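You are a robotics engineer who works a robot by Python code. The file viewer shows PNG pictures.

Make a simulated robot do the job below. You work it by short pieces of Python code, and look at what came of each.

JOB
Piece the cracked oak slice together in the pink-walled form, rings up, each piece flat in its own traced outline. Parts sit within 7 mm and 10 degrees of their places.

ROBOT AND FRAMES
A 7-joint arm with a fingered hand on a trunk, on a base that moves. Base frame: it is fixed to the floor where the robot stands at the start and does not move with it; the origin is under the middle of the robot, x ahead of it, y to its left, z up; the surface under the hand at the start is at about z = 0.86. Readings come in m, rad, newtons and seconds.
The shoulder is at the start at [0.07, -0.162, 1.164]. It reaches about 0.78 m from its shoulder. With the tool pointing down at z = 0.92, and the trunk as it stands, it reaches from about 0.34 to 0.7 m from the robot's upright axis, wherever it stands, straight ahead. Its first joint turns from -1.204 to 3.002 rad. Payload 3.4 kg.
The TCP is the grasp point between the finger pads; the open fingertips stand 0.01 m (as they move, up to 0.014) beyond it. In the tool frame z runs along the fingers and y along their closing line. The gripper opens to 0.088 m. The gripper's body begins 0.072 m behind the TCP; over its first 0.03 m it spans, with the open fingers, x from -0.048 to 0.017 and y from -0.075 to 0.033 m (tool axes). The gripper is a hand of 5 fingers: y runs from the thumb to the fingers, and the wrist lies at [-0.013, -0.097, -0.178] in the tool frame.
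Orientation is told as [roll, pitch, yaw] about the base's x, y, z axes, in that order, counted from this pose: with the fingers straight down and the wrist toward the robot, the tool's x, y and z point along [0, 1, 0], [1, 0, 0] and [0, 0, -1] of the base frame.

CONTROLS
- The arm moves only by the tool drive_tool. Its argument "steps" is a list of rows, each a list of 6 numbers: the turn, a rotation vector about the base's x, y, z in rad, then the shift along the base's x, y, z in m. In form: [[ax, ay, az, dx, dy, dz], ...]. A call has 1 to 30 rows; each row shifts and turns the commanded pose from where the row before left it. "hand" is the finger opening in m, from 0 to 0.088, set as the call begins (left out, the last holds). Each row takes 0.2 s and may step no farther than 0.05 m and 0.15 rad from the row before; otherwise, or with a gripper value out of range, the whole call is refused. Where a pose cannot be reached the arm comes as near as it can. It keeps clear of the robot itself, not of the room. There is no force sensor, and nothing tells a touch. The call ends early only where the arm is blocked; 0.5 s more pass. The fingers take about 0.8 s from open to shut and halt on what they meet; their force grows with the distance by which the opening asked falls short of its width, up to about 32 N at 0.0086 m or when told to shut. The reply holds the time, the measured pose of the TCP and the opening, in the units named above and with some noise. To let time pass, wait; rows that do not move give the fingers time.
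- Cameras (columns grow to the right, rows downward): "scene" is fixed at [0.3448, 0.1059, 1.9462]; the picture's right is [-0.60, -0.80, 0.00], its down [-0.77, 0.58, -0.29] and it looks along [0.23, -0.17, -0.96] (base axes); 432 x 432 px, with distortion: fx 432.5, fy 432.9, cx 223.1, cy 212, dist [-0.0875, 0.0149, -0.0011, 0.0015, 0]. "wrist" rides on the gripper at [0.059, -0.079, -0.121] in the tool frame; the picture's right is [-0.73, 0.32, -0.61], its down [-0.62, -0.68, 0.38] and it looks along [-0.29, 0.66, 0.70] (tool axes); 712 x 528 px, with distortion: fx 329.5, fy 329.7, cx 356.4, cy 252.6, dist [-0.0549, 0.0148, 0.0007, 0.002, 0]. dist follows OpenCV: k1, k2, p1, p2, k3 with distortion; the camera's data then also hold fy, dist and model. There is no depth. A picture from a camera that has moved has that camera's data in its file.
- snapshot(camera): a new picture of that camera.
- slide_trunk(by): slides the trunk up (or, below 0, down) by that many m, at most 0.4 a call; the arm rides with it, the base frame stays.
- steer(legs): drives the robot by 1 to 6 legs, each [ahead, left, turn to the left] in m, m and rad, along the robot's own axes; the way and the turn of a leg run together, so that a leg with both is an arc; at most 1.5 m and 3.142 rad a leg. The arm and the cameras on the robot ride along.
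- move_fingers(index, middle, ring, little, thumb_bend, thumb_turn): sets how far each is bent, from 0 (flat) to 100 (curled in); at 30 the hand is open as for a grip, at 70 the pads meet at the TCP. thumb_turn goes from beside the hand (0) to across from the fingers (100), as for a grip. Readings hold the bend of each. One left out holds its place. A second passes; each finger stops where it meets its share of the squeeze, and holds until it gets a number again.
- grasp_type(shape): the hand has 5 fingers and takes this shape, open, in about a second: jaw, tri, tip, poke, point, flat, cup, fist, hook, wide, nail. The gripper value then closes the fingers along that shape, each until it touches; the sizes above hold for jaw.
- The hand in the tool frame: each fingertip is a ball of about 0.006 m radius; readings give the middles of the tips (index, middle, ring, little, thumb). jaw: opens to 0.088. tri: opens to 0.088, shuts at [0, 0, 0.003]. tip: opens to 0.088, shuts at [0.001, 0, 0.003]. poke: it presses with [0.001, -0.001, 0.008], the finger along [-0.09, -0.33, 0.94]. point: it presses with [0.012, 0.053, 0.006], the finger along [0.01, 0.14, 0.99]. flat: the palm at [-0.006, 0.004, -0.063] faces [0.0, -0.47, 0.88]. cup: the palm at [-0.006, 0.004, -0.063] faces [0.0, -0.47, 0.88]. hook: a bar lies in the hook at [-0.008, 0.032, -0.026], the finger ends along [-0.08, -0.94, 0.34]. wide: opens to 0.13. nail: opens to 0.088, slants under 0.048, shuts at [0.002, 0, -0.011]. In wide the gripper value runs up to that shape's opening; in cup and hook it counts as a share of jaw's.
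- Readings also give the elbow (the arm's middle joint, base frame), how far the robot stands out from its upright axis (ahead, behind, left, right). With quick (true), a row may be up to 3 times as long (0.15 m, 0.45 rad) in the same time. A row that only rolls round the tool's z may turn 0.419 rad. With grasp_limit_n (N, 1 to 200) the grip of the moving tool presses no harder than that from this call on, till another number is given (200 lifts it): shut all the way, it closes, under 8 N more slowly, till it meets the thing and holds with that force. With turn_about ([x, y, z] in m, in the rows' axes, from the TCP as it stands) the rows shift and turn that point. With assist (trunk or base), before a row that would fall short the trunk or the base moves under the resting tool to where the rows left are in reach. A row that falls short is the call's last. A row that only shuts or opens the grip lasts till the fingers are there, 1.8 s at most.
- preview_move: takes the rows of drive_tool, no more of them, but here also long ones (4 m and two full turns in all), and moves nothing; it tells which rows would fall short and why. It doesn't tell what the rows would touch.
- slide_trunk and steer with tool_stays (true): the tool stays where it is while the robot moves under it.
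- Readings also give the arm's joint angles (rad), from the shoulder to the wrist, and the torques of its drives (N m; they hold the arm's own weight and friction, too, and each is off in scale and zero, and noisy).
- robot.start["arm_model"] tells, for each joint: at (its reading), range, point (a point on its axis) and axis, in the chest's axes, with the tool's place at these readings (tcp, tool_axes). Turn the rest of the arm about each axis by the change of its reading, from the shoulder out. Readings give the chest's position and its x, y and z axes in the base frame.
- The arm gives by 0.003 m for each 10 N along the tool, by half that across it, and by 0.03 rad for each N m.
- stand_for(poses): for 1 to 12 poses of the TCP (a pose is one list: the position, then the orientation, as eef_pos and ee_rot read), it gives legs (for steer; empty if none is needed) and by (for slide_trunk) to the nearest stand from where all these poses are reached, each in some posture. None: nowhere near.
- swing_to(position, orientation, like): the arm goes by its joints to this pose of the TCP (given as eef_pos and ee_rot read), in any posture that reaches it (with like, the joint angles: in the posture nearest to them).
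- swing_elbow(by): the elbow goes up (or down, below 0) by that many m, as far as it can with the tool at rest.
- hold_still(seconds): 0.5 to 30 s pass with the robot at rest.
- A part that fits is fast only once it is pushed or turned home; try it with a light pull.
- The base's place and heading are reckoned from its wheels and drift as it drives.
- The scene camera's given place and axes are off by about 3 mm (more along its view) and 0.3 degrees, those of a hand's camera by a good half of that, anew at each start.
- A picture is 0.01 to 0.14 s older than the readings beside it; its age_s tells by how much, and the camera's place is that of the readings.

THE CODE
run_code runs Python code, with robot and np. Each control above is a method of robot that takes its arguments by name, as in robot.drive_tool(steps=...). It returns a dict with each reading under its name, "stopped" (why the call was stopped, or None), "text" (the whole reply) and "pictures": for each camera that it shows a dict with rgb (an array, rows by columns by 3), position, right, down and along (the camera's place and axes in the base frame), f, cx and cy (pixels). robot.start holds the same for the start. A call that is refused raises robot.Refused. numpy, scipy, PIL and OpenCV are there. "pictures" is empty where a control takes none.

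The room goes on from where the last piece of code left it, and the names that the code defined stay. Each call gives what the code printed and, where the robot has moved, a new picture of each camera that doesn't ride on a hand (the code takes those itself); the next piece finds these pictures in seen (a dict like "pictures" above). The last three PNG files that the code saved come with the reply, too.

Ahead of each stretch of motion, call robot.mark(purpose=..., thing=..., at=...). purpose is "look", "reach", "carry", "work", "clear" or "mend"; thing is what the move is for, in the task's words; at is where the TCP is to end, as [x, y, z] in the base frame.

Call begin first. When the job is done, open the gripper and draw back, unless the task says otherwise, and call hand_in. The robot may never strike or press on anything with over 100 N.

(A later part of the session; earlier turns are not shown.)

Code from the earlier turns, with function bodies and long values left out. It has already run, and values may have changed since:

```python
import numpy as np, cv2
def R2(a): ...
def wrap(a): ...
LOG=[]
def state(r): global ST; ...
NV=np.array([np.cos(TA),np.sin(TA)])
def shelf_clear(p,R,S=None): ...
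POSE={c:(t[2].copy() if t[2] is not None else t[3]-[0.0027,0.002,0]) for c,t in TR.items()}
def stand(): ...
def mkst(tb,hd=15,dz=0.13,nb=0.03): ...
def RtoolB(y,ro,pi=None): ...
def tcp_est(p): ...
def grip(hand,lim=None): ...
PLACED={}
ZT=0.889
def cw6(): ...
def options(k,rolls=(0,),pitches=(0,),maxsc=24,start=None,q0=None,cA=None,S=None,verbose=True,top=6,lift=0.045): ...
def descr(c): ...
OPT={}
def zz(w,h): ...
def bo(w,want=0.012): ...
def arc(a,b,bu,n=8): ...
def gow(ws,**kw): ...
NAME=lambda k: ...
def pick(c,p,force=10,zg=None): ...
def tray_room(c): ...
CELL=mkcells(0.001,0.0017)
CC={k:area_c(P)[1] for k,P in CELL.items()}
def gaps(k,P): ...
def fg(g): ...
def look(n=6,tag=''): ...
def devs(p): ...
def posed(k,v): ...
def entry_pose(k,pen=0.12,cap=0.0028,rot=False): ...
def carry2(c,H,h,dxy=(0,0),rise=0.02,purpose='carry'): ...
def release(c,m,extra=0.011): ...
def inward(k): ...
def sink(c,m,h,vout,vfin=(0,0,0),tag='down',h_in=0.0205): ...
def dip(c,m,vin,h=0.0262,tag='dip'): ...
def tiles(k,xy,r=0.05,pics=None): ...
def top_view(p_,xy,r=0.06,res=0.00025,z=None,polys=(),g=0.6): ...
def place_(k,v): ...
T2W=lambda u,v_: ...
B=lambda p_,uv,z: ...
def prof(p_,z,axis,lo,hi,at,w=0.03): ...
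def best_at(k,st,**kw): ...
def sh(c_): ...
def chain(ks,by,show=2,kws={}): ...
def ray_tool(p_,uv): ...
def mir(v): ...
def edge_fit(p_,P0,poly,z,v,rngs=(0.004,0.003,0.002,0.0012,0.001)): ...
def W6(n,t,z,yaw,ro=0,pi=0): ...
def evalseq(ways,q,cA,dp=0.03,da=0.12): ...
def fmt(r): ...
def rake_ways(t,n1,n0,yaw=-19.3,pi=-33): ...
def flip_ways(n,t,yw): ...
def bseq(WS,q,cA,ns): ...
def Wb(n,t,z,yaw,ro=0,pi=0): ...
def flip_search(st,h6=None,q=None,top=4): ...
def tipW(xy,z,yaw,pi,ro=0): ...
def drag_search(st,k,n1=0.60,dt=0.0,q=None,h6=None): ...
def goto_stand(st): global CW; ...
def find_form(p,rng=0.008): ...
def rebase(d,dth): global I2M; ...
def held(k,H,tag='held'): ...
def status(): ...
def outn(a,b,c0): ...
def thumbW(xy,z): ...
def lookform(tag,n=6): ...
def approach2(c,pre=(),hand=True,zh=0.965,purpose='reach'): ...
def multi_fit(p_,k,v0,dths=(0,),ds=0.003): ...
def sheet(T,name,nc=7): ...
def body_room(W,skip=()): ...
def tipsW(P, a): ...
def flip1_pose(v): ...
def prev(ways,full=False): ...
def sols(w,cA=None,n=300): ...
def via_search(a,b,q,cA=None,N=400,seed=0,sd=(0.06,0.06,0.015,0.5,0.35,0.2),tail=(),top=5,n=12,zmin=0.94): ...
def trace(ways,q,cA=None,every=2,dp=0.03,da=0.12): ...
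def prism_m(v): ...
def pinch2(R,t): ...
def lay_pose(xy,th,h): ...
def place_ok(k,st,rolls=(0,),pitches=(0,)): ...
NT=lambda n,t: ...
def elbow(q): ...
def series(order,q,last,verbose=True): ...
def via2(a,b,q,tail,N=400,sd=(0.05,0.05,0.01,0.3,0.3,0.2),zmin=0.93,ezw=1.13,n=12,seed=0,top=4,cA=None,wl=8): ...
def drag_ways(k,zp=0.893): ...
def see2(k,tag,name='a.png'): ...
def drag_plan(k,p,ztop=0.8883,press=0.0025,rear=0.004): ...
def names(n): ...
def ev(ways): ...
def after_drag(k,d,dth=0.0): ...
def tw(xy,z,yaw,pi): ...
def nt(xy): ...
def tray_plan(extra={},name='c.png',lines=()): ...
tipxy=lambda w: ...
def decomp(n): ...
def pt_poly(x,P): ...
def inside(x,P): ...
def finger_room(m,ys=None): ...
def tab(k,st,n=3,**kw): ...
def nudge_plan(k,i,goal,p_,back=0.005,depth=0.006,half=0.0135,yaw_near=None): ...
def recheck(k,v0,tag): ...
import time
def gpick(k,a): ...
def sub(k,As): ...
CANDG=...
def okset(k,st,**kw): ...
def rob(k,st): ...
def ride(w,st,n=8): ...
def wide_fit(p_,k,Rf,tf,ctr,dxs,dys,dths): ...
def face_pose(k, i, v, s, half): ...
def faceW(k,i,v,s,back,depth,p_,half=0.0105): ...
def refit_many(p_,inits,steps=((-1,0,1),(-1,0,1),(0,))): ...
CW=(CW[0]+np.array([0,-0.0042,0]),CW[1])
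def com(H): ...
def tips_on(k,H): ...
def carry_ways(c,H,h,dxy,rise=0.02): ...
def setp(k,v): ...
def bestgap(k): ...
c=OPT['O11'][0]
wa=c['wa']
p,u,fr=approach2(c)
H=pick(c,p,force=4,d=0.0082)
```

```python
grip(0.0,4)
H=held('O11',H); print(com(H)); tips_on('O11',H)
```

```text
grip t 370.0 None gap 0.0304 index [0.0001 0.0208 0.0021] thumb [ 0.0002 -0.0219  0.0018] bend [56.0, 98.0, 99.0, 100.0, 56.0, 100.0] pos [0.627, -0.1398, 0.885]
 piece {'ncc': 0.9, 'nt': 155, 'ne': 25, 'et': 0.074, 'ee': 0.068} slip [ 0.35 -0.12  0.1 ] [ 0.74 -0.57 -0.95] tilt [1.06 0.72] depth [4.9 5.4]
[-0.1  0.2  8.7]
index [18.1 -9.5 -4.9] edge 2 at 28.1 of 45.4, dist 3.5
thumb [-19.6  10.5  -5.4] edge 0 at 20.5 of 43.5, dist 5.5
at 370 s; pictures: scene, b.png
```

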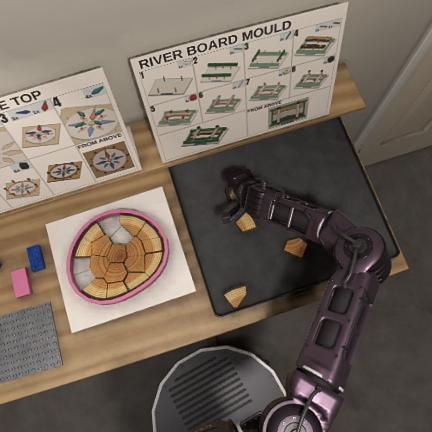

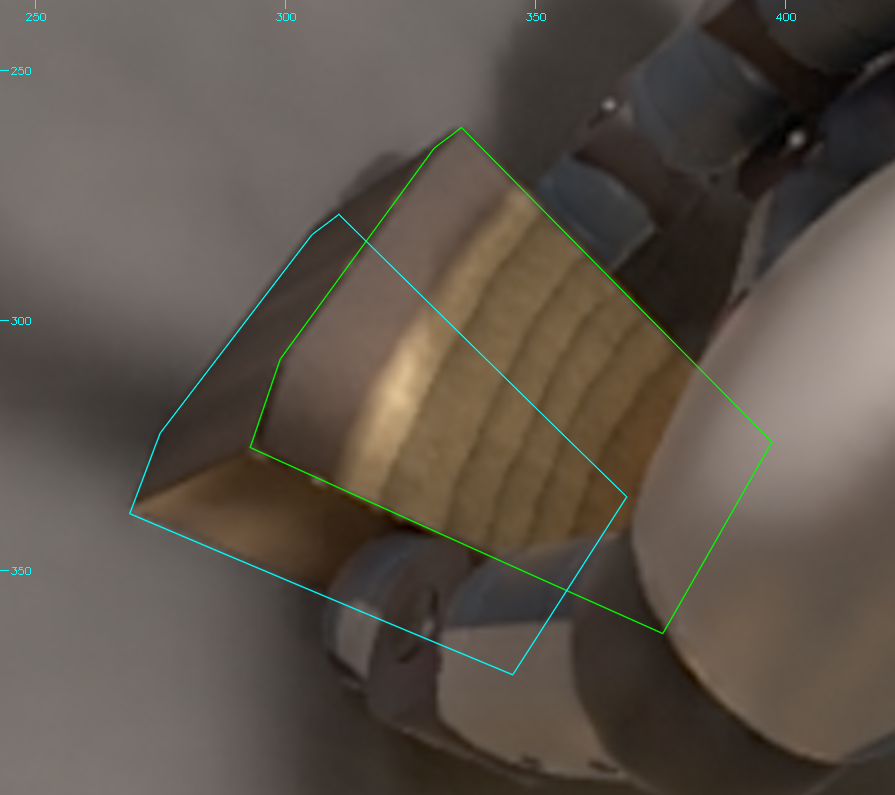

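```python
for q in LOG:
    if q['tag'].startswith(('closed','heldO11')):
        xt=tcp_est(q)[0]
        print(q['tag'].ljust(11),q['r']['time'],'eef z',q['r']['eef_pos'][2],'est z %.4f'%xt[2],'-> ball depth %.1f'%((ZT-(xt[2]-0.003))*1e3),'gap',q['r']['finger_gap'])
```

```text
closedC     13.9 eef z 0.887 est z 0.8871 -> ball depth 4.9 gap 0.0394
closedI2    29.0 eef z 0.8881 est z 0.8878 -> ball depth 4.2 gap 0.0429
closedI4    41.7 eef z 0.8814 est z 0.8815 -> ball depth 10.5 gap 0.0338
closedI5    61.8 eef z 0.8814 est z 0.8814 -> ball depth 10.6 gap 0.0424
closedI5    72.0 eef z 0.8961 est z 0.8958 -> ball depth -3.8 gap 0.0434
closedC     79.6 eef z 0.8958 est z 0.8953 -> ball depth -3.3 gap 0.0404
closedI4    88.5 eef z 0.8961 est z 0.8954 -> ball depth -3.4 gap 0.0342
closedI6    99.7 eef z 0.8822 est z 0.8820 -> ball depth 10.0 gap 0.0507
closedI3    116.0 eef z 0.8844 est z 0.8837 -> ball depth 8.3 gap 0.0353
closedO9    131.9 eef z 0.8831 est z 0.8832 -> ball depth 8.8 gap 0.046
closedO5    148.7 eef z 0.8809 est z 0.8812 -> ball depth 10.8 gap 0.0325
closedO6    165.7 eef z 0.8839 est z 0.8841 -> ball depth 7.9 gap 0.0382
closedO8    179.2 eef z 0.8832 est z 0.8827 -> ball depth 9.3 gap 0.0306
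closedO4    195.5 eef z 0.885 est z 0.8844 -> ball depth 7.6 gap 0.0418
closedO1    214.4 eef z 0.8852 est z 0.8839 -> ball depth 8.1 gap 0.0344
closedI2m   231.9 eef z 0.8808 est z 0.8817 -> ball depth 10.3 gap 0.0449
closedI2s   245.9 eef z 0.8864 est z 0.8862 -> ball depth 5.8 gap 0.0453
closedI1    292.9 eef z 0.8829 est z 0.8834 -> ball depth 8.6 gap 0.049
closedI1b   292.9 eef z 0.8829 est z 0.8834 -> ball depth 8.6 gap 0.049
closedO3    310.5 eef z 0.8843 est z 0.8836 -> ball depth 8.4 gap 0.0574
closedO7    335.8 eef z 0.8852 est z 0.8851 -> ball depth 6.9 gap 0.0516
closedO12   353.2 eef z 0.8855 est z 0.8856 -> ball depth 6.4 gap 0.0392
closedO11   369.4 eef z 0.885 est z 0.8853 -> ball depth 6.7 gap 0.0327
heldO11     370.0 eef z 0.885 est z 0.8853 -> ball depth 6.7 gap 0.0304
at 370 s; pictures: none, as the robot has not moved
```

```python
v=entry_pose('O11')
ws=carry_ways(c,H,0.033,v[:2]); r_=ev(ws); print(fmt(r_),prev(ws)); assert r_[1]<0.002 and r_[2]>0.008
m=carry2(c,H,0.033,v[:2]+inward('O11')*0.0006)
print(com(m[5]))
```

```text
entry O11 [-0.31 -0.12  0.01] {'I6': 2.0, 'O12': 2.0, 'W': 1.9}
e  0 c 25 m0.05 tr 2.4 ez1.19 None
rows 16 stopped None t 373.9 pos [0.7021 0.2818 0.9348] dev mm [ 0.8 -0.8  4.7] rot dev [-0.    -0.005 -0.007] gap 0.0299 q [ 1.53 -0.03 -1.94  1.29  0.94 -1.32  1.89]
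 joint nl 0 nr 91 med e 0.09 shift [ 1.1   4.92 -0.66] rot [ 0.23 -0.07  0.54] vs lines [-0.15  0.16  0.05]
   {'I5': ((-0.1, -0.0, -0.0), (0.99, 281)), 'C': ((-0.1, -0.0, -0.0), (0.98, 199)), 'I4': ((-0.1, 0.2, 0.0), (0.98, 228)), 'I6': ((0.0, -0.1, 0.1), (0.97, 165)), 'I3': ((-0.0, 0.1, -0.0), (0.96, 236)), 'O9': ((-0.1, -0.0, 0.1), (0.99, 209)), 'O5': ((-0.0, -0.0, -0.0), (0.9, 219)), 'O6': ((0.1, 0.2, -0.2), (0.96, 173)), 'O4': ((0.2, -0.0, 0.0), (0.76, 24))} unused {'O1': (0.61, 15), 'O3': (0.69, 27), 'O7': (0.95, 5), 'O12': (0.89, 10)}
 piece {'ncc': 0.96, 'nt': 157, 'ne': 22, 'et': 0.029, 'ee': 0.057} slip [ 0.25 -0.24 -0.33] [0.36 0.93 1.63]
 piece vs cell mm [-0.2   0.55 34.42] deg [ 1.1  -0.45 -2.02]
 gap 0.0299 depth [6.1 5.8] dev [-0.5  0.5  2.3]
 gaps now {'I6': 2.4, 'O12': 1.8, 'W': 0.2}
[ 0.3 -0.1  8.4]
at 374 s; pictures: scene, c.png
```

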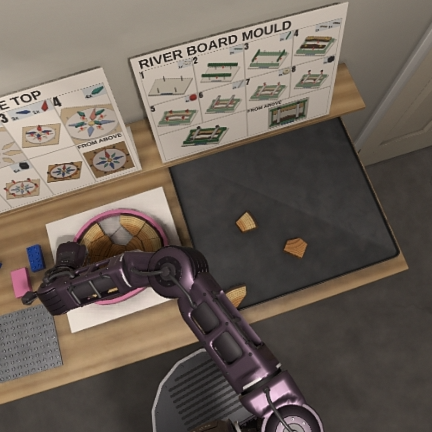

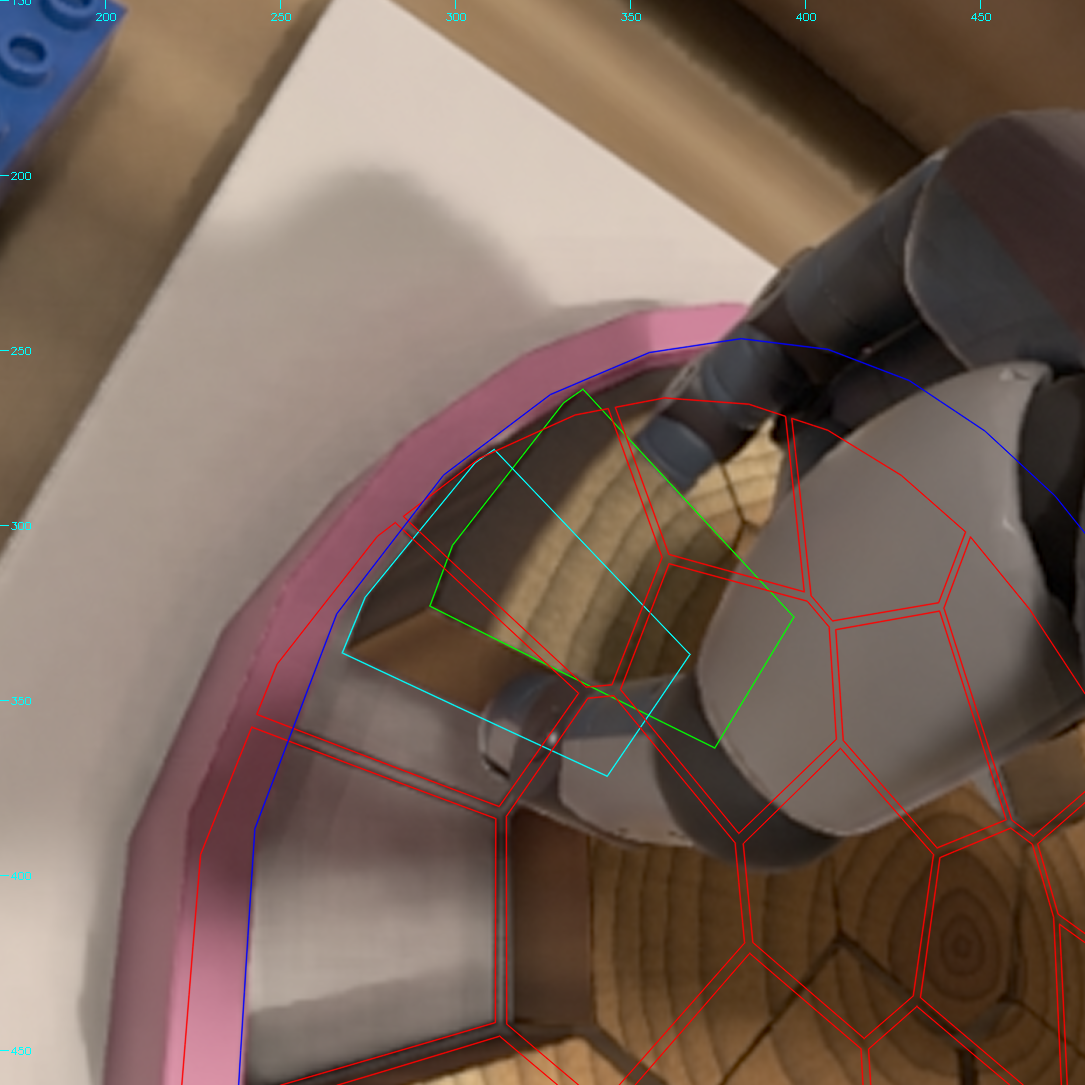

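```python
v=entry_pose('O11')
m=dip(c,m,v[:2]+inward('O11')*0.0007,h=0.0256)
finger_room(m,[0.028])
```

```text
entry O11 [-0.32 -0.13 -0.01] {'I6': 2.0, 'O12': 2.0, 'W': 1.9}
 move mm [-0.5 -1.3 -8.8] deg [ 2.  -1.2 -0.1]
rows 3 stopped None t 374.9 pos [0.7011 0.2814 0.9248] dev mm [0.3 0.1 3.5] gap 0.0295 q [ 1.52 -0.03 -1.95  1.28  0.92 -1.31  1.86]
 joint nl 4 nr 92 med e 0.10 shift [1.09 4.87 0.53] rot [ 0.03 -0.12  0.44] vs lines [-0.04  0.02 -0.03]
   {'I5': ((-0.1, -0.0, 0.1), (0.99, 274)), 'C': ((-0.0, 0.0, -0.0), (0.98, 214)), 'I4': ((-0.0, 0.1, 0.0), (0.98, 216)), 'I6': ((0.0, -0.0, 0.0), (0.97, 163)), 'I3': ((0.0, 0.0, -0.0), (0.95, 236)), 'O9': ((-0.1, -0.0, 0.1), (0.99, 201)), 'O5': ((-0.0, -0.0, 0.1), (0.9, 220)), 'O6': ((0.1, 0.1, -0.1), (0.96, 131)), 'O12': ((0.0, -0.0, -0.0), (0.89, 29))} unused {'O4': (0.55, 26), 'O1': (0.42, 8), 'O3': (0.61, 11)}
 piece {'ncc': 0.95, 'nt': 158, 'ne': 22, 'et': 0.04, 'ee': 0.05} slip [-0.44  0.02 -0.17] [ 0.28 -0.37 -1.72]
 piece vs cell mm [-1.21 -1.45 25.92] deg [-0.38  0.38  1.66]
 gaps now {'I6': 0.0, 'O12': 1.7, 'W': 3.4}
 dev [-0.7  0.2  3.4] depth [6.  6.3] [56.0, 99.0, 100.0, 100.0, 56.0, 100.0]
index 0 [719.1 266.9 921.6] O12 -8.7 wall 12.5 | index 0.02 [724.  264.3 941.8] O12 -17.7 wall 7.0 | 
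thumb 0 [680.6 284.9 921.6] I6 15.6 wall 19.5 | thumb 0.02 [674.7 287.6 941.4] I6 14.6 wall 15.1 | 
index28 0 [725.4 263.9 921.3] O12 -15.6 wall 9.8 | index28 0.02 [730.3 261.3 941.5] O12 -22.3 wall 4.4 | 
thumb28 0 [675.3 288.7 920.4] I6 19.3 wall 17.5 | thumb28 0.02 [669.4 291.5 940.2] O9 15.9 wall 13.2 |
at 375 s; pictures: scene, c.png
```

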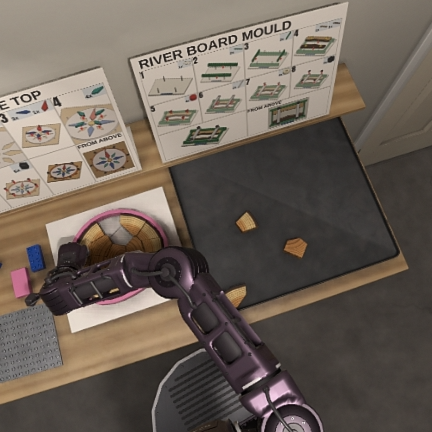

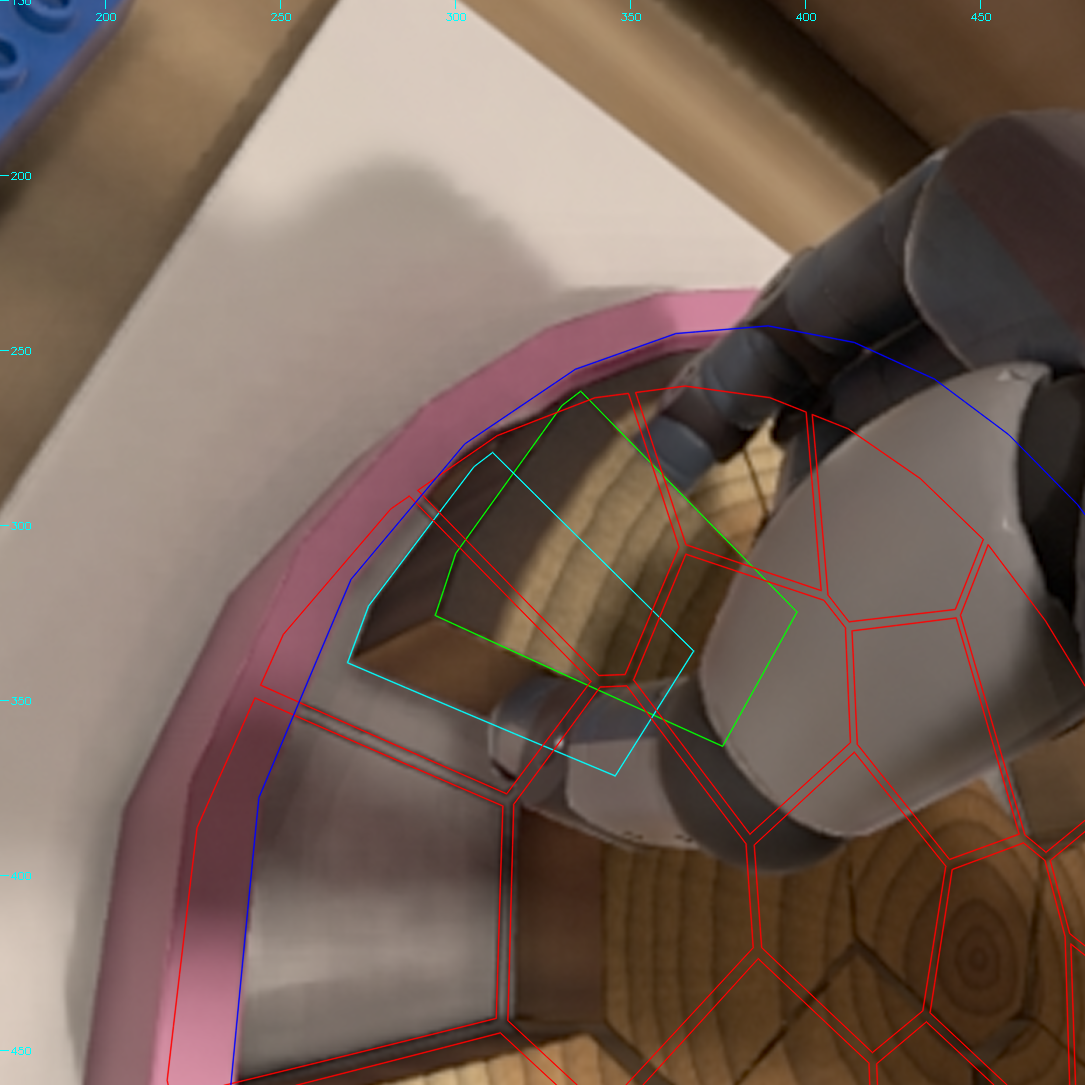

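```python
for vv in [(-0.0001,0.0004,0),(0.0008,-0.0003,0),(0.001,-0.0006,0)]: print(vv,fg(gaps('O11',posed('O11',np.array(vv)))))
m=sink(c,m,0.0143,np.array([-0.0001,0.0004,0]),np.array([0.0008,-0.0004,0]))
```

```text
(-0.0001, 0.0004, 0) {'I6': 2.5, 'O12': 2.2, 'W': 1.4}
(0.0008, -0.0003, 0) {'I6': 2.5, 'O12': 1.0, 'W': 1.3}
(0.001, -0.0006, 0) {'I6': 2.4, 'O12': 0.7, 'W': 1.4}
 move mm [1.1 1.9 0. ] [  2.1   1.1 -11.6] deg [-1.7  0.5 -0.2]
rows 4 stopped None t 376.2 pos [0.7028 0.2821 0.9122] dev mm [-0.  -0.3  2.5] gap 0.0278 q [ 1.44 -0.03 -1.89  1.24  0.85 -1.34  1.85]
 joint nl 4 nr 80 med e 0.08 shift [1.78 4.65 1.85] rot [ 0.13 -0.02  0.55] vs lines [-0.49  0.39  0.55]
   {'I5': ((-0.0, 0.0, 0.0), (0.98, 268)), 'C': ((-0.0, 0.0, -0.0), (0.98, 244)), 'I4': ((-0.0, -0.1, 0.1), (0.98, 215)), 'I6': ((0.1, -0.0, -0.1), (0.98, 169)), 'I3': ((0.0, 0.0, 0.1), (0.95, 188)), 'O9': ((-0.1, 0.0, 0.0), (0.99, 173)), 'O5': ((-0.1, -0.0, 0.0), (0.89, 131)), 'O6': ((0.0, 0.0, -0.1), (0.97, 139))} unused {'O1': (0.36, 4), 'I1': (0.38, 2), 'O12': (0.7, 39)}
 piece {'ncc': 0.95, 'nt': 158, 'ne': 22, 'et': 0.034, 'ee': 0.048} slip [ 0.   -0.02  0.54] [-1.1  -0.41  0.2 ]
 piece vs cell mm [ 0.78 -0.77 13.16] deg [-0.84 -0.62 -0.1 ]
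 gaps now {'I6': 2.1, 'O12': 0.3, 'W': 1.7}
 dev [-0.2 -0.4  4.2] depth [5.4 6.1] [56.0, 99.0, 100.0, 100.0, 58.0, 100.0]
at 376 s; pictures: scene, c.png
```

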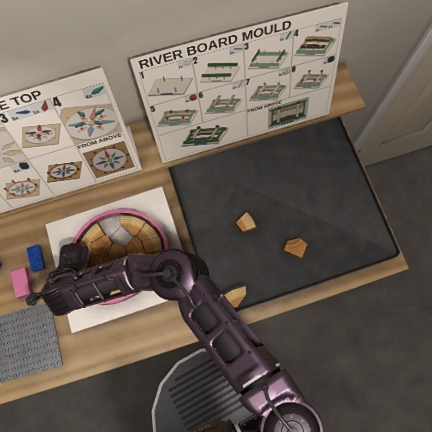

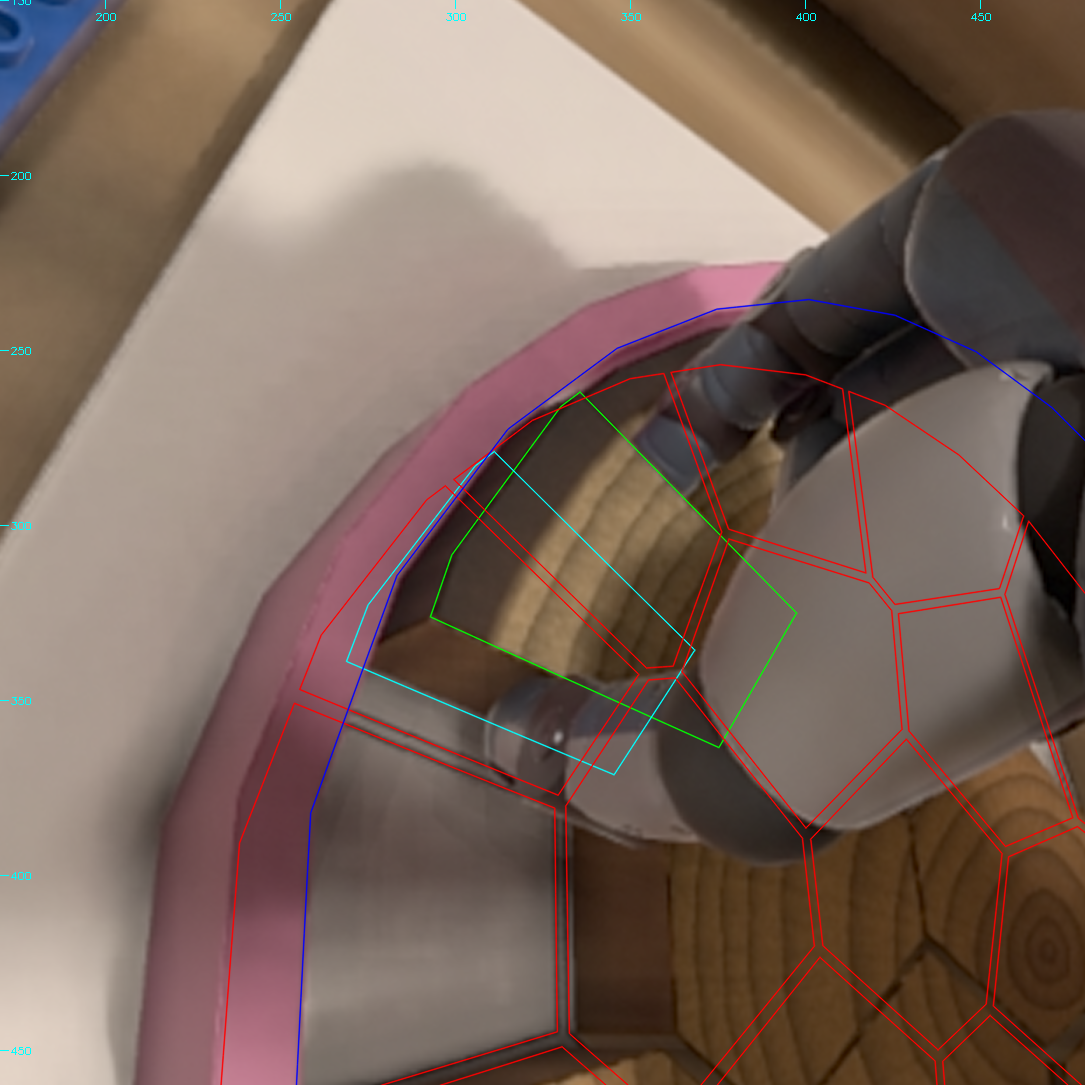

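```python
p=release(c,m,extra=0.009)
print(bestgap('O10'))
```

```text
grip t 377.6 None gap 0.0422 index [0.     0.027  0.0032] thumb [-0.001  -0.0278  0.0029] bend [50.0, 93.0, 96.0, 98.0, 52.0, 100.0] pos [0.7027, 0.2823, 0.9127]
 joint nl 0 nr 82 med e 0.09 shift [1.76 4.62 1.83] rot [ 0.12 -0.02  0.52] vs lines [-0.01 -0.04 -0.13]
   {'I5': ((-0.0, -0.0, 0.0), (0.98, 270)), 'C': ((-0.0, 0.0, -0.0), (0.98, 237)), 'I4': ((0.0, -0.0, 0.1), (0.99, 216)), 'I6': ((0.0, 0.0, -0.0), (0.98, 150)), 'I3': ((0.0, 0.0, 0.1), (0.95, 190)), 'O9': ((-0.1, -0.0, 0.0), (0.99, 174)), 'O5': ((-0.0, 0.0, 0.0), (0.89, 129)), 'O6': ((0.0, 0.1, -0.1), (0.97, 139)), 'O12': ((0.0, -0.1, 0.0), (0.86, 107))} unused {'O1': (0.39, 7)}
 flat fit {'ncc': 0.96, 'nt': 188, 'ne': 30, 'et': 0.038, 'ee': 0.173}
 piece vs cell mm [0.54 0.77 0.  ] deg [ 0.    0.01 -1.31]
 free fit {'ncc': 0.96, 'nt': 188, 'ne': 30, 'et': 0.031, 'ee': 0.048}
 piece vs cell mm [0.54 0.78 0.05] deg [-0.02  1.19 -1.48]
 lies at [0.54 0.77] deg -1.31 {'I6': 2.8, 'O12': 1.5, 'W': 0.4}
(array([ 0.3, -0.4, -1. ]), {'I6': 1.8, 'O9': 1.8, 'O11': 1.8, 'W': 1.8})
at 378 s; pictures: scene, d.png
```

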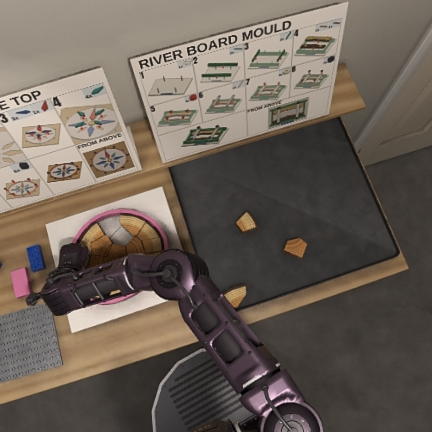

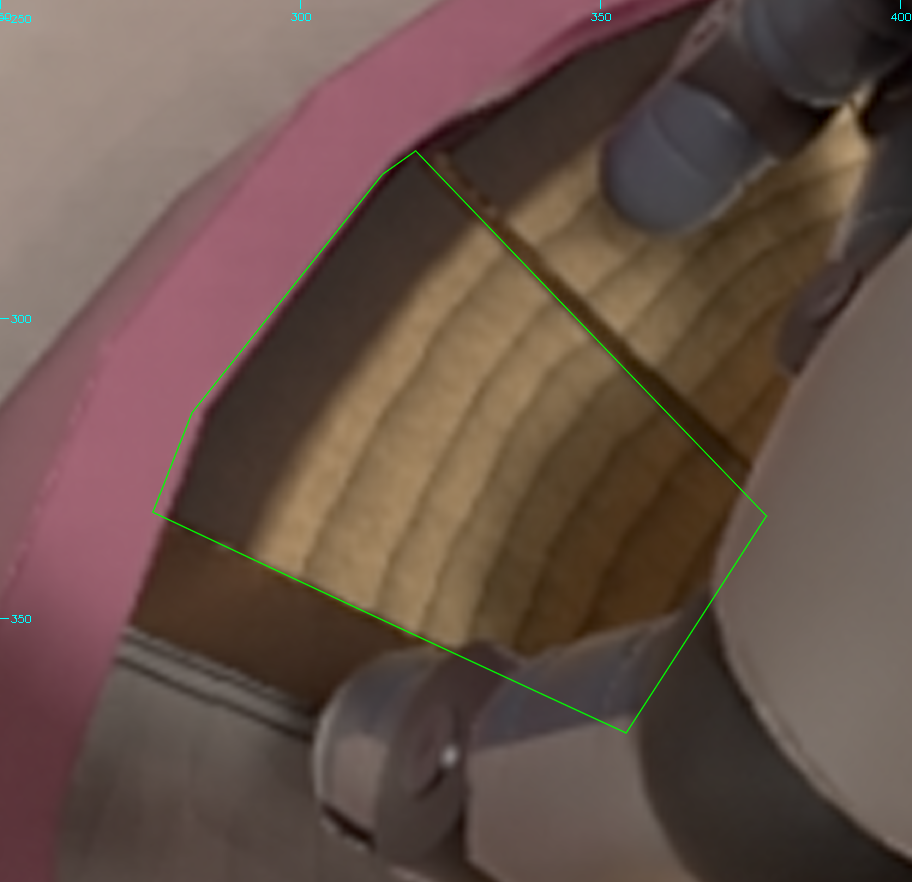

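```python
CANDG['O10']=sub('O10',[90,96]); CANDG['I2']=sub('I2',[87,90]); CANDG['O2']=sub('O2',[-3,6])
t0=time.time()
for tb in (0.39,0.43,0.47,0.51):
    for hd in (-8,-2,4,10):
        for dz in (0.063,0.11):
            st=mkst(tb,hd,dz)
            print(tb,hd,dz,' | '.join(k+' '+rob(k,st) for k in ['O10','I2','O2']))
print(time.time()-t0)
print('here',' | '.join(k+' '+rob(k,tuple(stand())) for k in ['O10','I2','O2']))
```

```text
0.39 -8 0.063 O10 90:4x,96:6 | I2 87:5,90:4x | O2 -3:2x,6:1x
0.39 -8 0.11 O10 90:3x,96:5 | I2 87:5,90:4x | O2 -3:7,6:5
0.39 -2 0.063 O10  | I2 87:5,90:4x | O2 -3:1x,6:1x
0.39 -2 0.11 O10 90:6,96:6 | I2 87:5,90:4x | O2 -3:6,6:5
0.39 4 0.063 O10  | I2 87:5,90:4x | O2 -3:2x,6:1x
0.39 4 0.11 O10 96:4x | I2 87:5,90:4x | O2 -3:7,6:4
0.39 10 0.063 O10 96:2x | I2 87:5,90:4x | O2 -3:2x,6:2x
0.39 10 0.11 O10 90:3x,96:6 | I2 87:5,90:4x | O2 -3:1x
0.43 -8 0.063 O10 90:7,96:8 | I2 87:5,90:4x | O2 -3:7,6:5
0.43 -8 0.11 O10 90:6,96:6 | I2 87:5,90:4x | O2 -3:7,6:4
0.43 -2 0.063 O10  | I2 87:5,90:4x | O2 -3:7,6:5
0.43 -2 0.11 O10 90:6,96:7 | I2 87:5,90:4x | O2 -3:6,6:3
0.43 4 0.063 O10 90:1x,96:4x | I2 87:5,90:4x | O2 -3:7,6:5
0.43 4 0.11 O10 90:3x,96:7 | I2 87:5,90:4x | O2 -3:4,6:3
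0.43 10 0.063 O10 90:4x,96:7 | I2 87:5,90:4x | O2 -3:7,6:5
0.43 10 0.11 O10 90:8,96:9 | I2 87:3x,90:3x | O2 -3:5,6:3
0.47 -8 0.063 O10 90:9,96:9 | I2 87:5,90:4x | O2 -3:7,6:5
0.47 -8 0.11 O10 90:7,96:8 | I2 87:5,90:4x | O2 -3:5,6:3
0.47 -2 0.063 O10 90:1x,96:5x | I2 87:5,90:4x | O2 -3:7,6:5
0.47 -2 0.11 O10 90:8,96:9 | I2 87:5,90:4x | O2 -3:6,6:5
0.47 4 0.063 O10 90:5,96:8 | I2 87:5,90:4x | O2 -3:7,6:5
0.47 4 0.11 O10 90:8,96:9 | I2 87:5,90:3x | O2 -3:7,6:5
0.47 10 0.063 O10 90:9,96:9 | I2 87:5,90:3x | O2 -3:7,6:5
0.47 10 0.11 O10 90:9,96:9 | I2 87:3x,90:3x | O2 -3:7,6:5
0.51 -8 0.063 O10 90:9,96:9 | I2 87:5,90:4x | O2 -3:7,6:5
0.51 -8 0.11 O10 90:9,96:9 | I2 87:5,90:4x | O2 -3:7,6:5
0.51 -2 0.063 O10 90:5,96:8 | I2 87:5,90:4x | O2 -3:7,6:5
0.51 -2 0.11 O10 90:9,96:9 | I2 87:5,90:4x | O2 -3:7,6:5
0.51 4 0.063 O10 90:9,96:9 | I2 87:5,90:4x | O2 -3:7,6:5
0.51 4 0.11 O10 90:9,96:9 | I2 87:4,90:4x | O2 -3:7,6:5
0.51 10 0.063 O10 90:9,96:9 | I2 87:4,90:3x | O2 -3:7,6:5
0.51 10 0.11 O10 90:9,96:9 | I2 87:5,90:4x | O2 -3:7,6:5
22.21185040473938
here O10 90:3x,96:5 | I2  | O2
at 378 s; pictures: none, as the robot has not moved
```

```python
SB=mkst(0.49,-8,0.063)
print(' | '.join(k+' '+rob(k,SB) for k in ['O10','I2','O2']))
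CANDG['I2']=sub('I2',[87,90,93]); CANDG['O2']=sub('O2',[-3,0,6])
for k,rolls,pitches in [('I2',(0,-4,-8),(0,4)),('O2',(0,-4),(0,-4,-8))]:
    o=okset(k,SB,rolls=rolls,pitches=pitches)
    for c_ in o:
        if c_['bulge']==0: descr(c_)
print('I2 first',bestgap('I2'),'O2 first',bestgap('O2'))
setp('I2',(0,0)); print('O2 last',bestgap('O2')); del PLACED['I2']
for v2 in [(0,0),(0.0008,0)]:
    setp('O2',v2); print('I2 last',v2,bestgap('I2')); del PLACED['O2']
print((CELL['O2']-CC['O2']).round(4),CC['O2'],(CELL['I2']-CC['I2']).round(4),CC['I2'])
for a in (-3,6): g=gpick('O2',a); print(a,g['mid']-CC['O2'],g['b1']-CC['O2'],g['b2']-CC['O2'],g['m'])
for a in (87,90): g=gpick('I2',a); print(a,g['mid']-CC['I2'],g['b1']-CC['I2'],g['b2']-CC['I2'],g['m'])
```

```text
O10 90:9,96:9 | I2 87:5,90:4x | O2 -3:7,6:5
I2  ok  pick  -72 place   90 ro  -8 pi   0 bu 0 dev 11 sc 13 s -3 w 43 drop 1 clr  25 mar 0.21 trav  6.4 err   0   0 cost 25.1 ['I1', 'O3']
I2  ok  pick  -69 place   93 ro  -8 pi   0 bu 0 dev  9 sc 13 s -4 w 43 drop 1 clr  19 mar 0.17 trav  6.4 err   0   0 cost 25.9 ['I1', 'O3']
I2  ok  pick  -72 place   90 ro  -4 pi   0 bu 0 dev 11 sc 13 s -3 w 43 drop 1 clr  13 mar 0.13 trav  6.4 err   0   0 cost 26.1 ['I1', 'O3']
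I2  ok  pick  -75 place   87 ro  -4 pi   0 bu 0 dev 14 sc 15 s -2 w 44 drop 1 clr  19 mar 0.17 trav  6.4 err   0   0 cost 27.0 ['I1', 'O3']
I2  ok  pick  -69 place   93 ro  -4 pi   0 bu 0 dev  9 sc 13 s -4 w 43 drop 1 clr   8 mar 0.08 trav  6.5 err   0   0 cost 27.3 ['I1', 'O3']
I2  ok  pick  -75 place   87 ro  -8 pi   0 bu 0 dev 14 sc 15 s -2 w 44 drop 1 clr  31 mar 0.23 trav  6.3 err   0   0 cost 27.4 ['I1', 'O3']
I2  ok  pick  -69 place   93 ro  -8 pi   4 bu 0 dev  9 sc 13 s -4 w 43 drop 1 clr  26 mar 0.20 trav  6.0 err   0   0 cost 27.9 ['I1', 'O3']
I2  ok  pick  -72 place   90 ro  -8 pi   4 bu 0 dev 11 sc 13 s -3 w 43 drop 1 clr  31 mar 0.24 trav  6.0 err   0   0 cost 28.0 ['I1', 'O3']
I2  ok  pick  -72 place   90 ro  -4 pi   4 bu 0 dev 11 sc 13 s -3 w 43 drop 1 clr  19 mar 0.16 trav  6.0 err   0   0 cost 28.0 ['I1', 'O3']
I2  ok  pick  -75 place   87 ro   0 pi   0 bu 0 dev 14 sc 15 s -2 w 44 drop 1 clr   7 mar 0.09 trav  6.5 err   0   0 cost 28.5 ['I1', 'O3']
I2  ok  pick  -69 place   93 ro  -4 pi   4 bu 0 dev  9 sc 13 s -4 w 43 drop 1 clr  14 mar 0.12 trav  6.1 err   0   0 cost 29.0 ['I1', 'O3']
I2  ok  pick  -75 place   87 ro  -4 pi   4 bu 0 dev 14 sc 15 s -2 w 44 drop 1 clr  24 mar 0.20 trav  6.0 err   0   0 cost 29.2 ['I1', 'O3']
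I2  ok  pick  -72 place   90 ro   0 pi   4 bu 0 dev 11 sc 13 s -3 w 43 drop 1 clr   7 mar 0.08 trav  6.1 err   0   0 cost 29.3 ['I1', 'O3']
I2  ok  pick  -75 place   87 ro  -8 pi   4 bu 0 dev 14 sc 15 s -2 w 44 drop 1 clr  36 mar 0.23 trav  6.0 err   0   0 cost 30.3 ['I1', 'O3']
I2  ok  pick  -75 place   87 ro   0 pi   4 bu 0 dev 14 sc 15 s -2 w 44 drop 1 clr  12 mar 0.12 trav  6.1 err   0   0 cost 30.5 ['I1', 'O3']
I2  BAD pick  -72 place   90 ro   0 pi   0 bu 0 dev 11 sc 13 s -3 w 43 drop 1 clr   1 mar 0.05 trav  6.6 err   0   0 cost 127.4 ['I1', 'O3']
I2  BAD pick  -69 place   93 ro   0 pi   4 bu 0 dev  9 sc 13 s -4 w 43 drop 1 clr   3 mar 0.05 trav  6.2 err   0   0 cost 130.1 ['I1', 'O3']
O2  ok  pick    2 place   -3 ro   0 pi   0 bu 0 dev 14 sc 14 s  0 w 40 drop 2 clr  10 mar 0.21 trav  5.2 err   0   0 cost 25.5 ['I2', 'W']
O2  ok  pick   11 place    6 ro   0 pi   0 bu 0 dev  9 sc 14 s  8 w 45 drop 2 clr   7 mar 0.23 trav  5.2 err   0   0 cost 25.6 ['I2', 'W']
O2  ok  pick   11 place    6 ro  -4 pi   0 bu 0 dev  9 sc 14 s  8 w 45 drop 2 clr  10 mar 0.20 trav  5.3 err   0   0 cost 26.8 ['I2', 'W']
O2  ok  pick    2 place   -3 ro  -4 pi   0 bu 0 dev 14 sc 14 s  0 w 40 drop 2 clr  11 mar 0.18 trav  5.1 err   0   0 cost 27.1 ['I2', 'W']
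O2  ok  pick    5 place    0 ro   0 pi   0 bu 0 dev 17 sc 17 s  0 w 40 drop 2 clr   8 mar 0.22 trav  5.2 err   0   0 cost 27.8 ['I2', 'W']
O2  ok  pick    5 place    0 ro  -4 pi   0 bu 0 dev 17 sc 17 s  0 w 40 drop 2 clr  10 mar 0.20 trav  5.2 err   0   0 cost 29.1 ['I2', 'W']
O2  ok  pick   11 place    6 ro   0 pi  -4 bu 0 dev  9 sc 14 s  8 w 45 drop 2 clr  12 mar 0.22 trav  5.7 err   0   0 cost 29.1 ['I2', 'W']
O2  ok  pick    2 place   -3 ro   0 pi  -4 bu 0 dev 14 sc 14 s  0 w 40 drop 2 clr  14 mar 0.20 trav  5.8 err   0   0 cost 29.1 ['I2', 'W']
O2  ok  pick   11 place    6 ro  -4 pi  -4 bu 0 dev  9 sc 14 s  8 w 45 drop 2 clr  13 mar 0.19 trav  6.0 err   0   0 cost 30.7 ['I2', 'W']
O2  ok  pick    2 place   -3 ro  -4 pi  -4 bu 0 dev 14 sc 14 s  0 w 40 drop 2 clr  12 mar 0.17 trav  5.4 err   0   0 cost 30.8 ['I2', 'W']
O2  ok  pick    5 place    0 ro   0 pi  -4 bu 0 dev 17 sc 17 s  0 w 40 drop 2 clr  13 mar 0.21 trav  5.9 err   0   0 cost 31.4 ['I2', 'W']
O2  ok  pick    5 place    0 ro  -4 pi  -4 bu 0 dev 17 sc 17 s  0 w 40 drop 2 clr  13 mar 0.19 trav  5.6 err   0   0 cost 32.9 ['I2', 'W']
O2  ok  pick    2 place   -3 ro   0 pi  -8 bu 0 dev 14 sc 14 s  0 w 40 drop 2 clr  14 mar 0.19 trav  6.6 err   0   0 cost 33.1 ['I2', 'W']
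O2  ok  pick   11 place    6 ro   0 pi  -8 bu 0 dev  9 sc 14 s  8 w 45 drop 2 clr  15 mar 0.21 trav  7.0 err   0   0 cost 33.2 ['I2', 'W']
O2  ok  pick    2 place   -3 ro  -4 pi  -8 bu 0 dev 14 sc 14 s  0 w 40 drop 2 clr  14 mar 0.16 trav  5.6 err   0   0 cost 34.4 ['I2', 'W']
O2  ok  pick    5 place    0 ro  -4 pi  -8 bu 0 dev 17 sc 17 s  0 w 40 drop 2 clr  13 mar 0.18 trav  6.1 err   0   0 cost 36.6 ['I2', 'W']
O2  BAD pick    5 place    0 ro   0 pi  -8 bu 0 dev 17 sc 17 s  0 w 40 drop 2 clr  12 mar 0.21 trav  6.7 err   0   3 cost 138.2 ['I2', 'W']
O2  BAD pick   11 place    6 ro  -4 pi  -8 bu 0 dev  9 sc 14 s  8 w 45 drop 2 clr  12 mar 0.05 trav  7.5 err   1  63 cost 202.2 ['I2', 'W']
I2 first (array([ 0.9, -0.3,  0. ]), {'C': 3.2, 'I1': 2.7, 'I3': 2.7, 'O3': 2.7}) O2 first (array([-0.4,  0.1,  0. ]), {'I1': 2.1, 'O1': 3.1, 'O3': 2.1, 'W': 2.1})
O2 last (array([-0.2,  0.5,  0.1]), {'I1': 1.9, 'I2': 1.9, 'O1': 2.7, 'O3': 2.5, 'W': 1.9})
I2 last (0, 0) (array([-0. , -0.4,  0.5]), {'C': 2.4, 'I1': 2.7, 'I3': 1.9, 'O2': 1.9, 'O3': 2.5})
I2 last (0.0008, 0) (array([ 0.3, -0.2,  0.5]), {'C': 2.5, 'I1': 2.5, 'I3': 2.3, 'O2': 2.3, 'O3': 2.7})
[[ 0.0245  0.0221]
 [-0.0192  0.0243]
 [-0.0243  0.0187]
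 [-0.0163 -0.0194]
 [ 0.0042 -0.036 ]
 [ 0.0162 -0.0144]
 [ 0.0238  0.0101]] [0.7437 0.1604] [[ 0.0268 -0.0148]
 [ 0.019   0.0225]
 [-0.005   0.0253]
 [-0.0268  0.0015]
 [-0.0213 -0.0242]] [0.6984 0.156 ]
-3 [-0.0002 -0.0015] [ 0.0261 -0.0028] [-0.0265 -0.0002] 0.01803008754732346
6 [0.0012 0.0074] [0.0298 0.0102] [-0.0275  0.0045] 0.011545219197652995
87 [0.0031 0.0023] [0.004  0.0303] [ 0.0021 -0.0258] 0.008319165622489133
90 [0.0039 0.0025] [0.0037 0.0303] [ 0.0042 -0.0253] 0.008038354028553671
at 378 s; pictures: none, as the robot has not moved
```

```python
s0=cw6(); wu=zz(s0,0.95)
robot.mark(purpose='clear',thing=NAME('O11'),at=[float(x) for x in wu[:3]])
gow([wu],v0=0.008,v_end=0.012)
p0=lookform('beforeB',6)
x,y,h,_=stand(); th=wrap(SB[2]-h); d=R2(-h)@(np.array(SB[:2])-[x,y]); print(d,th)
# emulate: the same as moving the tool the other way
wrel=wu.copy(); wrel[:2]-=np.array(SB[:2])-[x,y]
r_=ev([wrel]); print(fmt(r_),r_[0],prev([wrel]))
assert r_[1]<0.002
robot.mark(purpose='reach',thing=NAME('O10'),at=[float(POSE['O10'][0]),float(POSE['O10'][1]),0.884])
e0=np.array(ST['eef_pos'])
r=state(robot.steer(legs=[[float(d[0]),float(d[1]),0.0]],tool_stays=True))
print(r['stopped'],r['time'],np.round(stand(),4),np.round(SB,4),ST['eef_pos'],(np.array(ST['eef_pos'])-e0)*1e3,ST['ee_rot'],CW,ST['joint angles'])
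p=look(6,'standB')
Rn,tn=find_form(p)
```

```text
rows 4 stopped None t 378.9 pos [0.7023 0.2829 0.9533] dev mm [-0.5  0.5  3.3] rot dev [-0.001 -0.002 -0.002] gap 0.0422 q [ 1.59 -0.03 -1.95  1.31  1.   -1.33  1.87]
 joint nl 0 nr 113 med e 0.12 shift [ 0.97  4.67 -0.41] rot [ 0.17 -0.03  0.45] vs lines [-0.05  0.05 -0.1 ]
   {'I5': ((-0.0, -0.0, -0.0), (0.99, 283)), 'C': ((0.0, 0.0, -0.0), (0.97, 161)), 'I4': ((-0.0, 0.1, -0.0), (0.99, 229)), 'I6': ((-0.1, -0.0, 0.0), (0.96, 169)), 'I3': ((-0.1, 0.0, -0.1), (0.95, 236)), 'O9': ((-0.0, -0.0, 0.0), (0.99, 222)), 'O5': ((0.1, 0.0, -0.0), (0.91, 220)), 'O6': ((-0.0, 0.1, -0.1), (0.96, 174)), 'O4': ((0.1, 0.1, 0.1), (0.9, 229)), 'O1': ((0.1, -0.0, -0.1), (0.84, 104)), 'I1': ((0.0, -0.1, -0.0), (0.92, 52)), 'O3': ((-0.1, 0.1, 0.0), (0.84, 86)), 'O12': ((-0.0, 0.0, 0.0), (0.96, 249)), 'O11': ((-0.0, 0.0, -0.0), (0.96, 174))} unused {'O8': (0.99, 1), 'O7': (0.96, 8)}
[0.0406 0.182 ] -0.005626340159546217
e  0 c 86 m0.09 tr 0.9 ez1.22 [ 1.6874  0.5469 -2.0748  1.8957  0.8196 -1.2713  1.9481] None
None 383.6 [ 0.1898  0.4503 -0.139   0.0628] [ 0.1903  0.4525 -0.1396  0.063 ] [0.7019, 0.2827, 0.9528] [-0.4 -0.2 -0.5] [0.017, -0.025, -0.481] (array([0.7028, 0.2824, 0.95  ]), array([-0.4755,  0.0139, -0.024 ])) [1.674, 0.545, -2.063, 1.897, 0.812, -1.286, 1.951]
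{'nl': 0, 'nr': 108, 'el': None, 'er': 0.059, 'shift': array([ 0.49,  4.92, -0.48]), 'rot': array([ 0.14, -0.09,  0.36])}
at 384 s; pictures: scene, c.png
```

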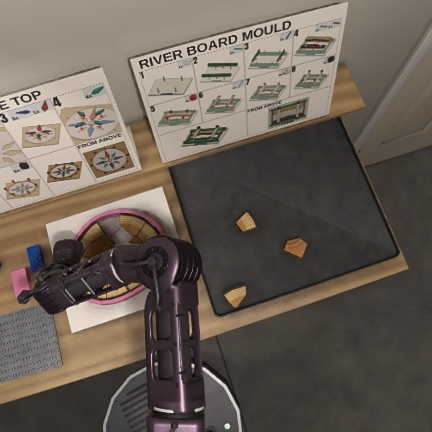

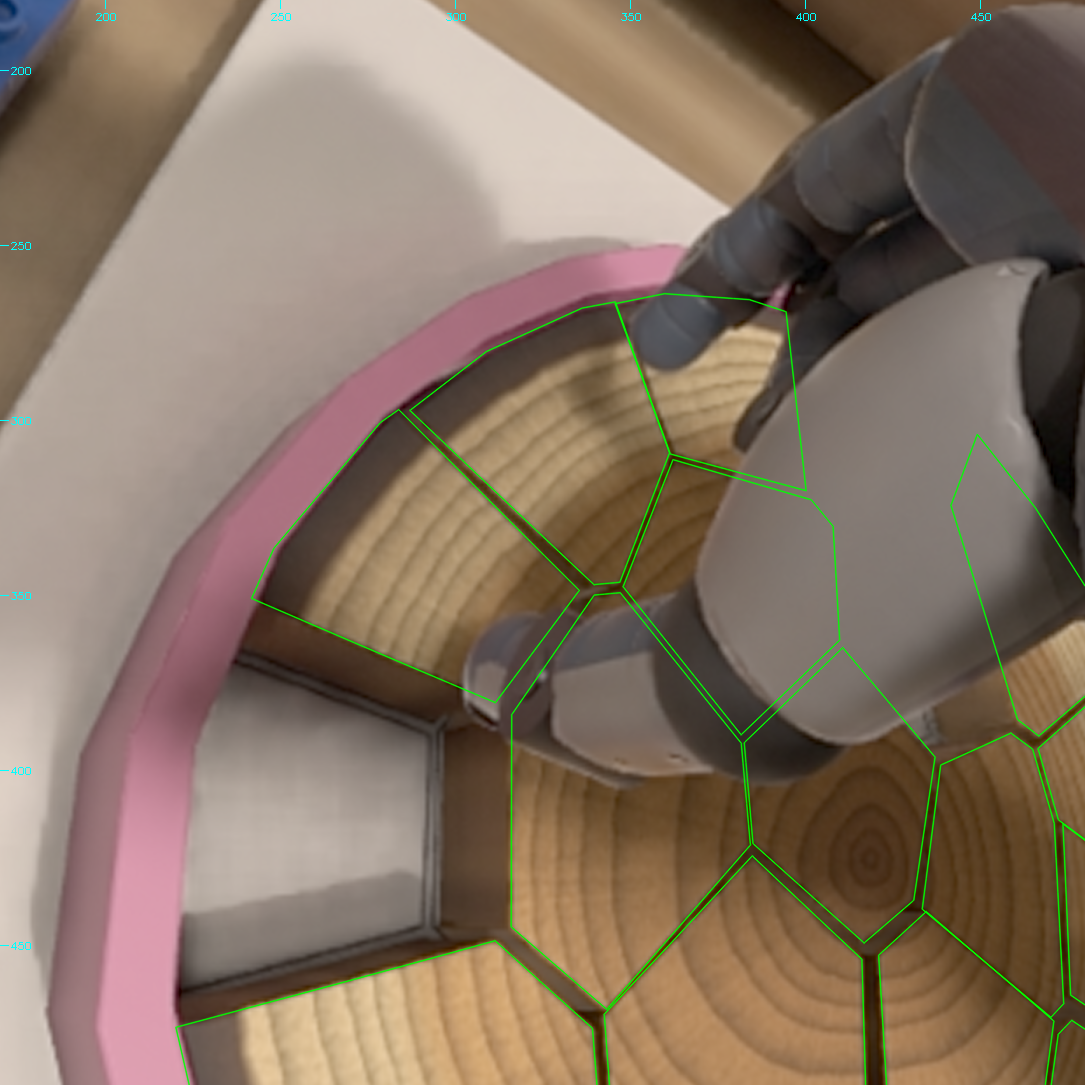

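```python
p=lookform('standB2',6); print(devs(p))
OPT['O10']=options('O10',maxsc=12)
for c_ in OPT['O10'][:8]: descr(c_)
c=OPT['O10'][0]; print(tray_room(c), c['mid']-CC['O10'],(CELL['O10']-CC['O10']).round(4))
s0=cw6(); s1=bo(zz(s0,0.95)); ha=bo(zz(c['wa'],0.965)); wa=c['wa']; wb=c['wb']; la=bo(zz(wa,0.932)); hb=bo(zz(wb,0.95))
ws=[s1]+arc(s1,ha,c['bulge'])+[zz(wa,0.91),wa]
print(fmt(ev(ws)),prev(ws))
ws2=ws+[zz(wa,0.912),la]+arc(la,hb,c['bulge'])+[zz(wb,0.93),zz(wb,0.91)]
r_=ev(ws2); print(fmt(r_),r_[0])
```

```text
joint nl 0 nr 109 med e 0.10 shift [ 0.39  5.03 -0.48] rot [0.16 0.01 0.42] vs lines [-0.11  0.12  0.  ]
   {'I5': ((-0.0, 0.1, -0.1), (0.99, 283)), 'C': ((-0.0, 0.0, -0.0), (0.97, 163)), 'I4': ((-0.0, 0.1, 0.0), (0.99, 229)), 'I6': ((-0.1, -0.0, 0.0), (0.98, 174)), 'I3': ((-0.1, 0.0, -0.0), (0.96, 236)), 'O9': ((-0.1, -0.0, 0.0), (0.99, 219)), 'O5': ((0.0, 0.0, 0.0), (0.92, 219)), 'O6': ((0.0, 0.0, -0.0), (0.96, 172)), 'O4': ((0.1, 0.0, 0.1), (0.91, 228)), 'O1': ((0.1, 0.0, -0.0), (0.88, 109)), 'I1': ((0.0, -0.1, -0.0), (0.93, 52)), 'O3': ((-0.1, 0.1, 0.0), (0.86, 88)), 'O12': ((-0.0, -0.0, 0.0), (0.97, 249)), 'O11': ((-0.0, -0.0, -0.0), (0.96, 175))} unused {'O8': (0.98, 1), 'O7': (0.97, 6)}
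[-1.4 -0.4  2.1]
O10 ok  pick  -90 place   90 ro   0 pi   0 bu 1 dev  1 sc  1 s  0 w 47 drop 2 clr  47 mar 0.05 trav  6.1 err   0   0 cost 17.6 ['I6', 'W']
O10 ok  pick  -90 place   90 ro   0 pi   0 bu 1 dev  1 sc  1 s  0 w 47 drop 2 clr  47 mar 0.05 trav  6.1 err   0   0 cost 17.6 ['I6', 'W']
O10 ok  pick  -90 place   90 ro   0 pi   0 bu 0 dev  1 sc  1 s  0 w 47 drop 2 clr  80 mar 0.05 trav  6.7 err   0   0 cost 18.0 ['I6', 'W']
O10 ok  pick  -93 place   87 ro   0 pi   0 bu 1 dev  2 sc  2 s  0 w 47 drop 2 clr  47 mar 0.05 trav  6.3 err   0   0 cost 18.6 ['I6', 'W']
O10 ok  pick  -93 place   87 ro   0 pi   0 bu 0 dev  2 sc  2 s  0 w 47 drop 2 clr  85 mar 0.05 trav  6.7 err   0   0 cost 18.9 ['I6', 'W']
O10 ok  pick  -87 place   93 ro   0 pi   0 bu 1 dev  4 sc  4 s  0 w 47 drop 2 clr  47 mar 0.07 trav  6.1 err   0   0 cost 19.9 ['I6', 'W']
O10 ok  pick  -87 place   93 ro   0 pi   0 bu 0 dev  4 sc  4 s  0 w 47 drop 2 clr  76 mar 0.05 trav  6.6 err   0   0 cost 20.9 ['I6', 'W']
O10 ok  pick  -96 place   84 ro   0 pi   0 bu 1 dev  5 sc  5 s  0 w 47 drop 2 clr  47 mar 0.05 trav  6.3 err   0   0 cost 21.6 ['I6', 'W']
O10 ok  pick  -96 place   84 ro   0 pi   0 bu 0 dev  5 sc  5 s  0 w 47 drop 2 clr  83 mar 0.05 trav  6.8 err   0   0 cost 22.0 ['I6', 'W']
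(np.float64(0.09152905392449028), 'I2') [-0.0001 -0.0015] [[-0.0231  0.0215]
 [-0.0164 -0.0246]
 [ 0.0133 -0.0255]
 [ 0.026   0.016 ]
 [ 0.0082  0.0221]
 [-0.0212  0.0223]]
e  0 c 48 m0.05 tr 1.3 ez1.22 None
e  0 c 48 m0.05 tr 6.0 ez1.19 [ 1.4746  0.6831 -1.9146  1.4259  2.2427 -0.8743 -1.3245]
at 384 s; pictures: scene, c.png
```

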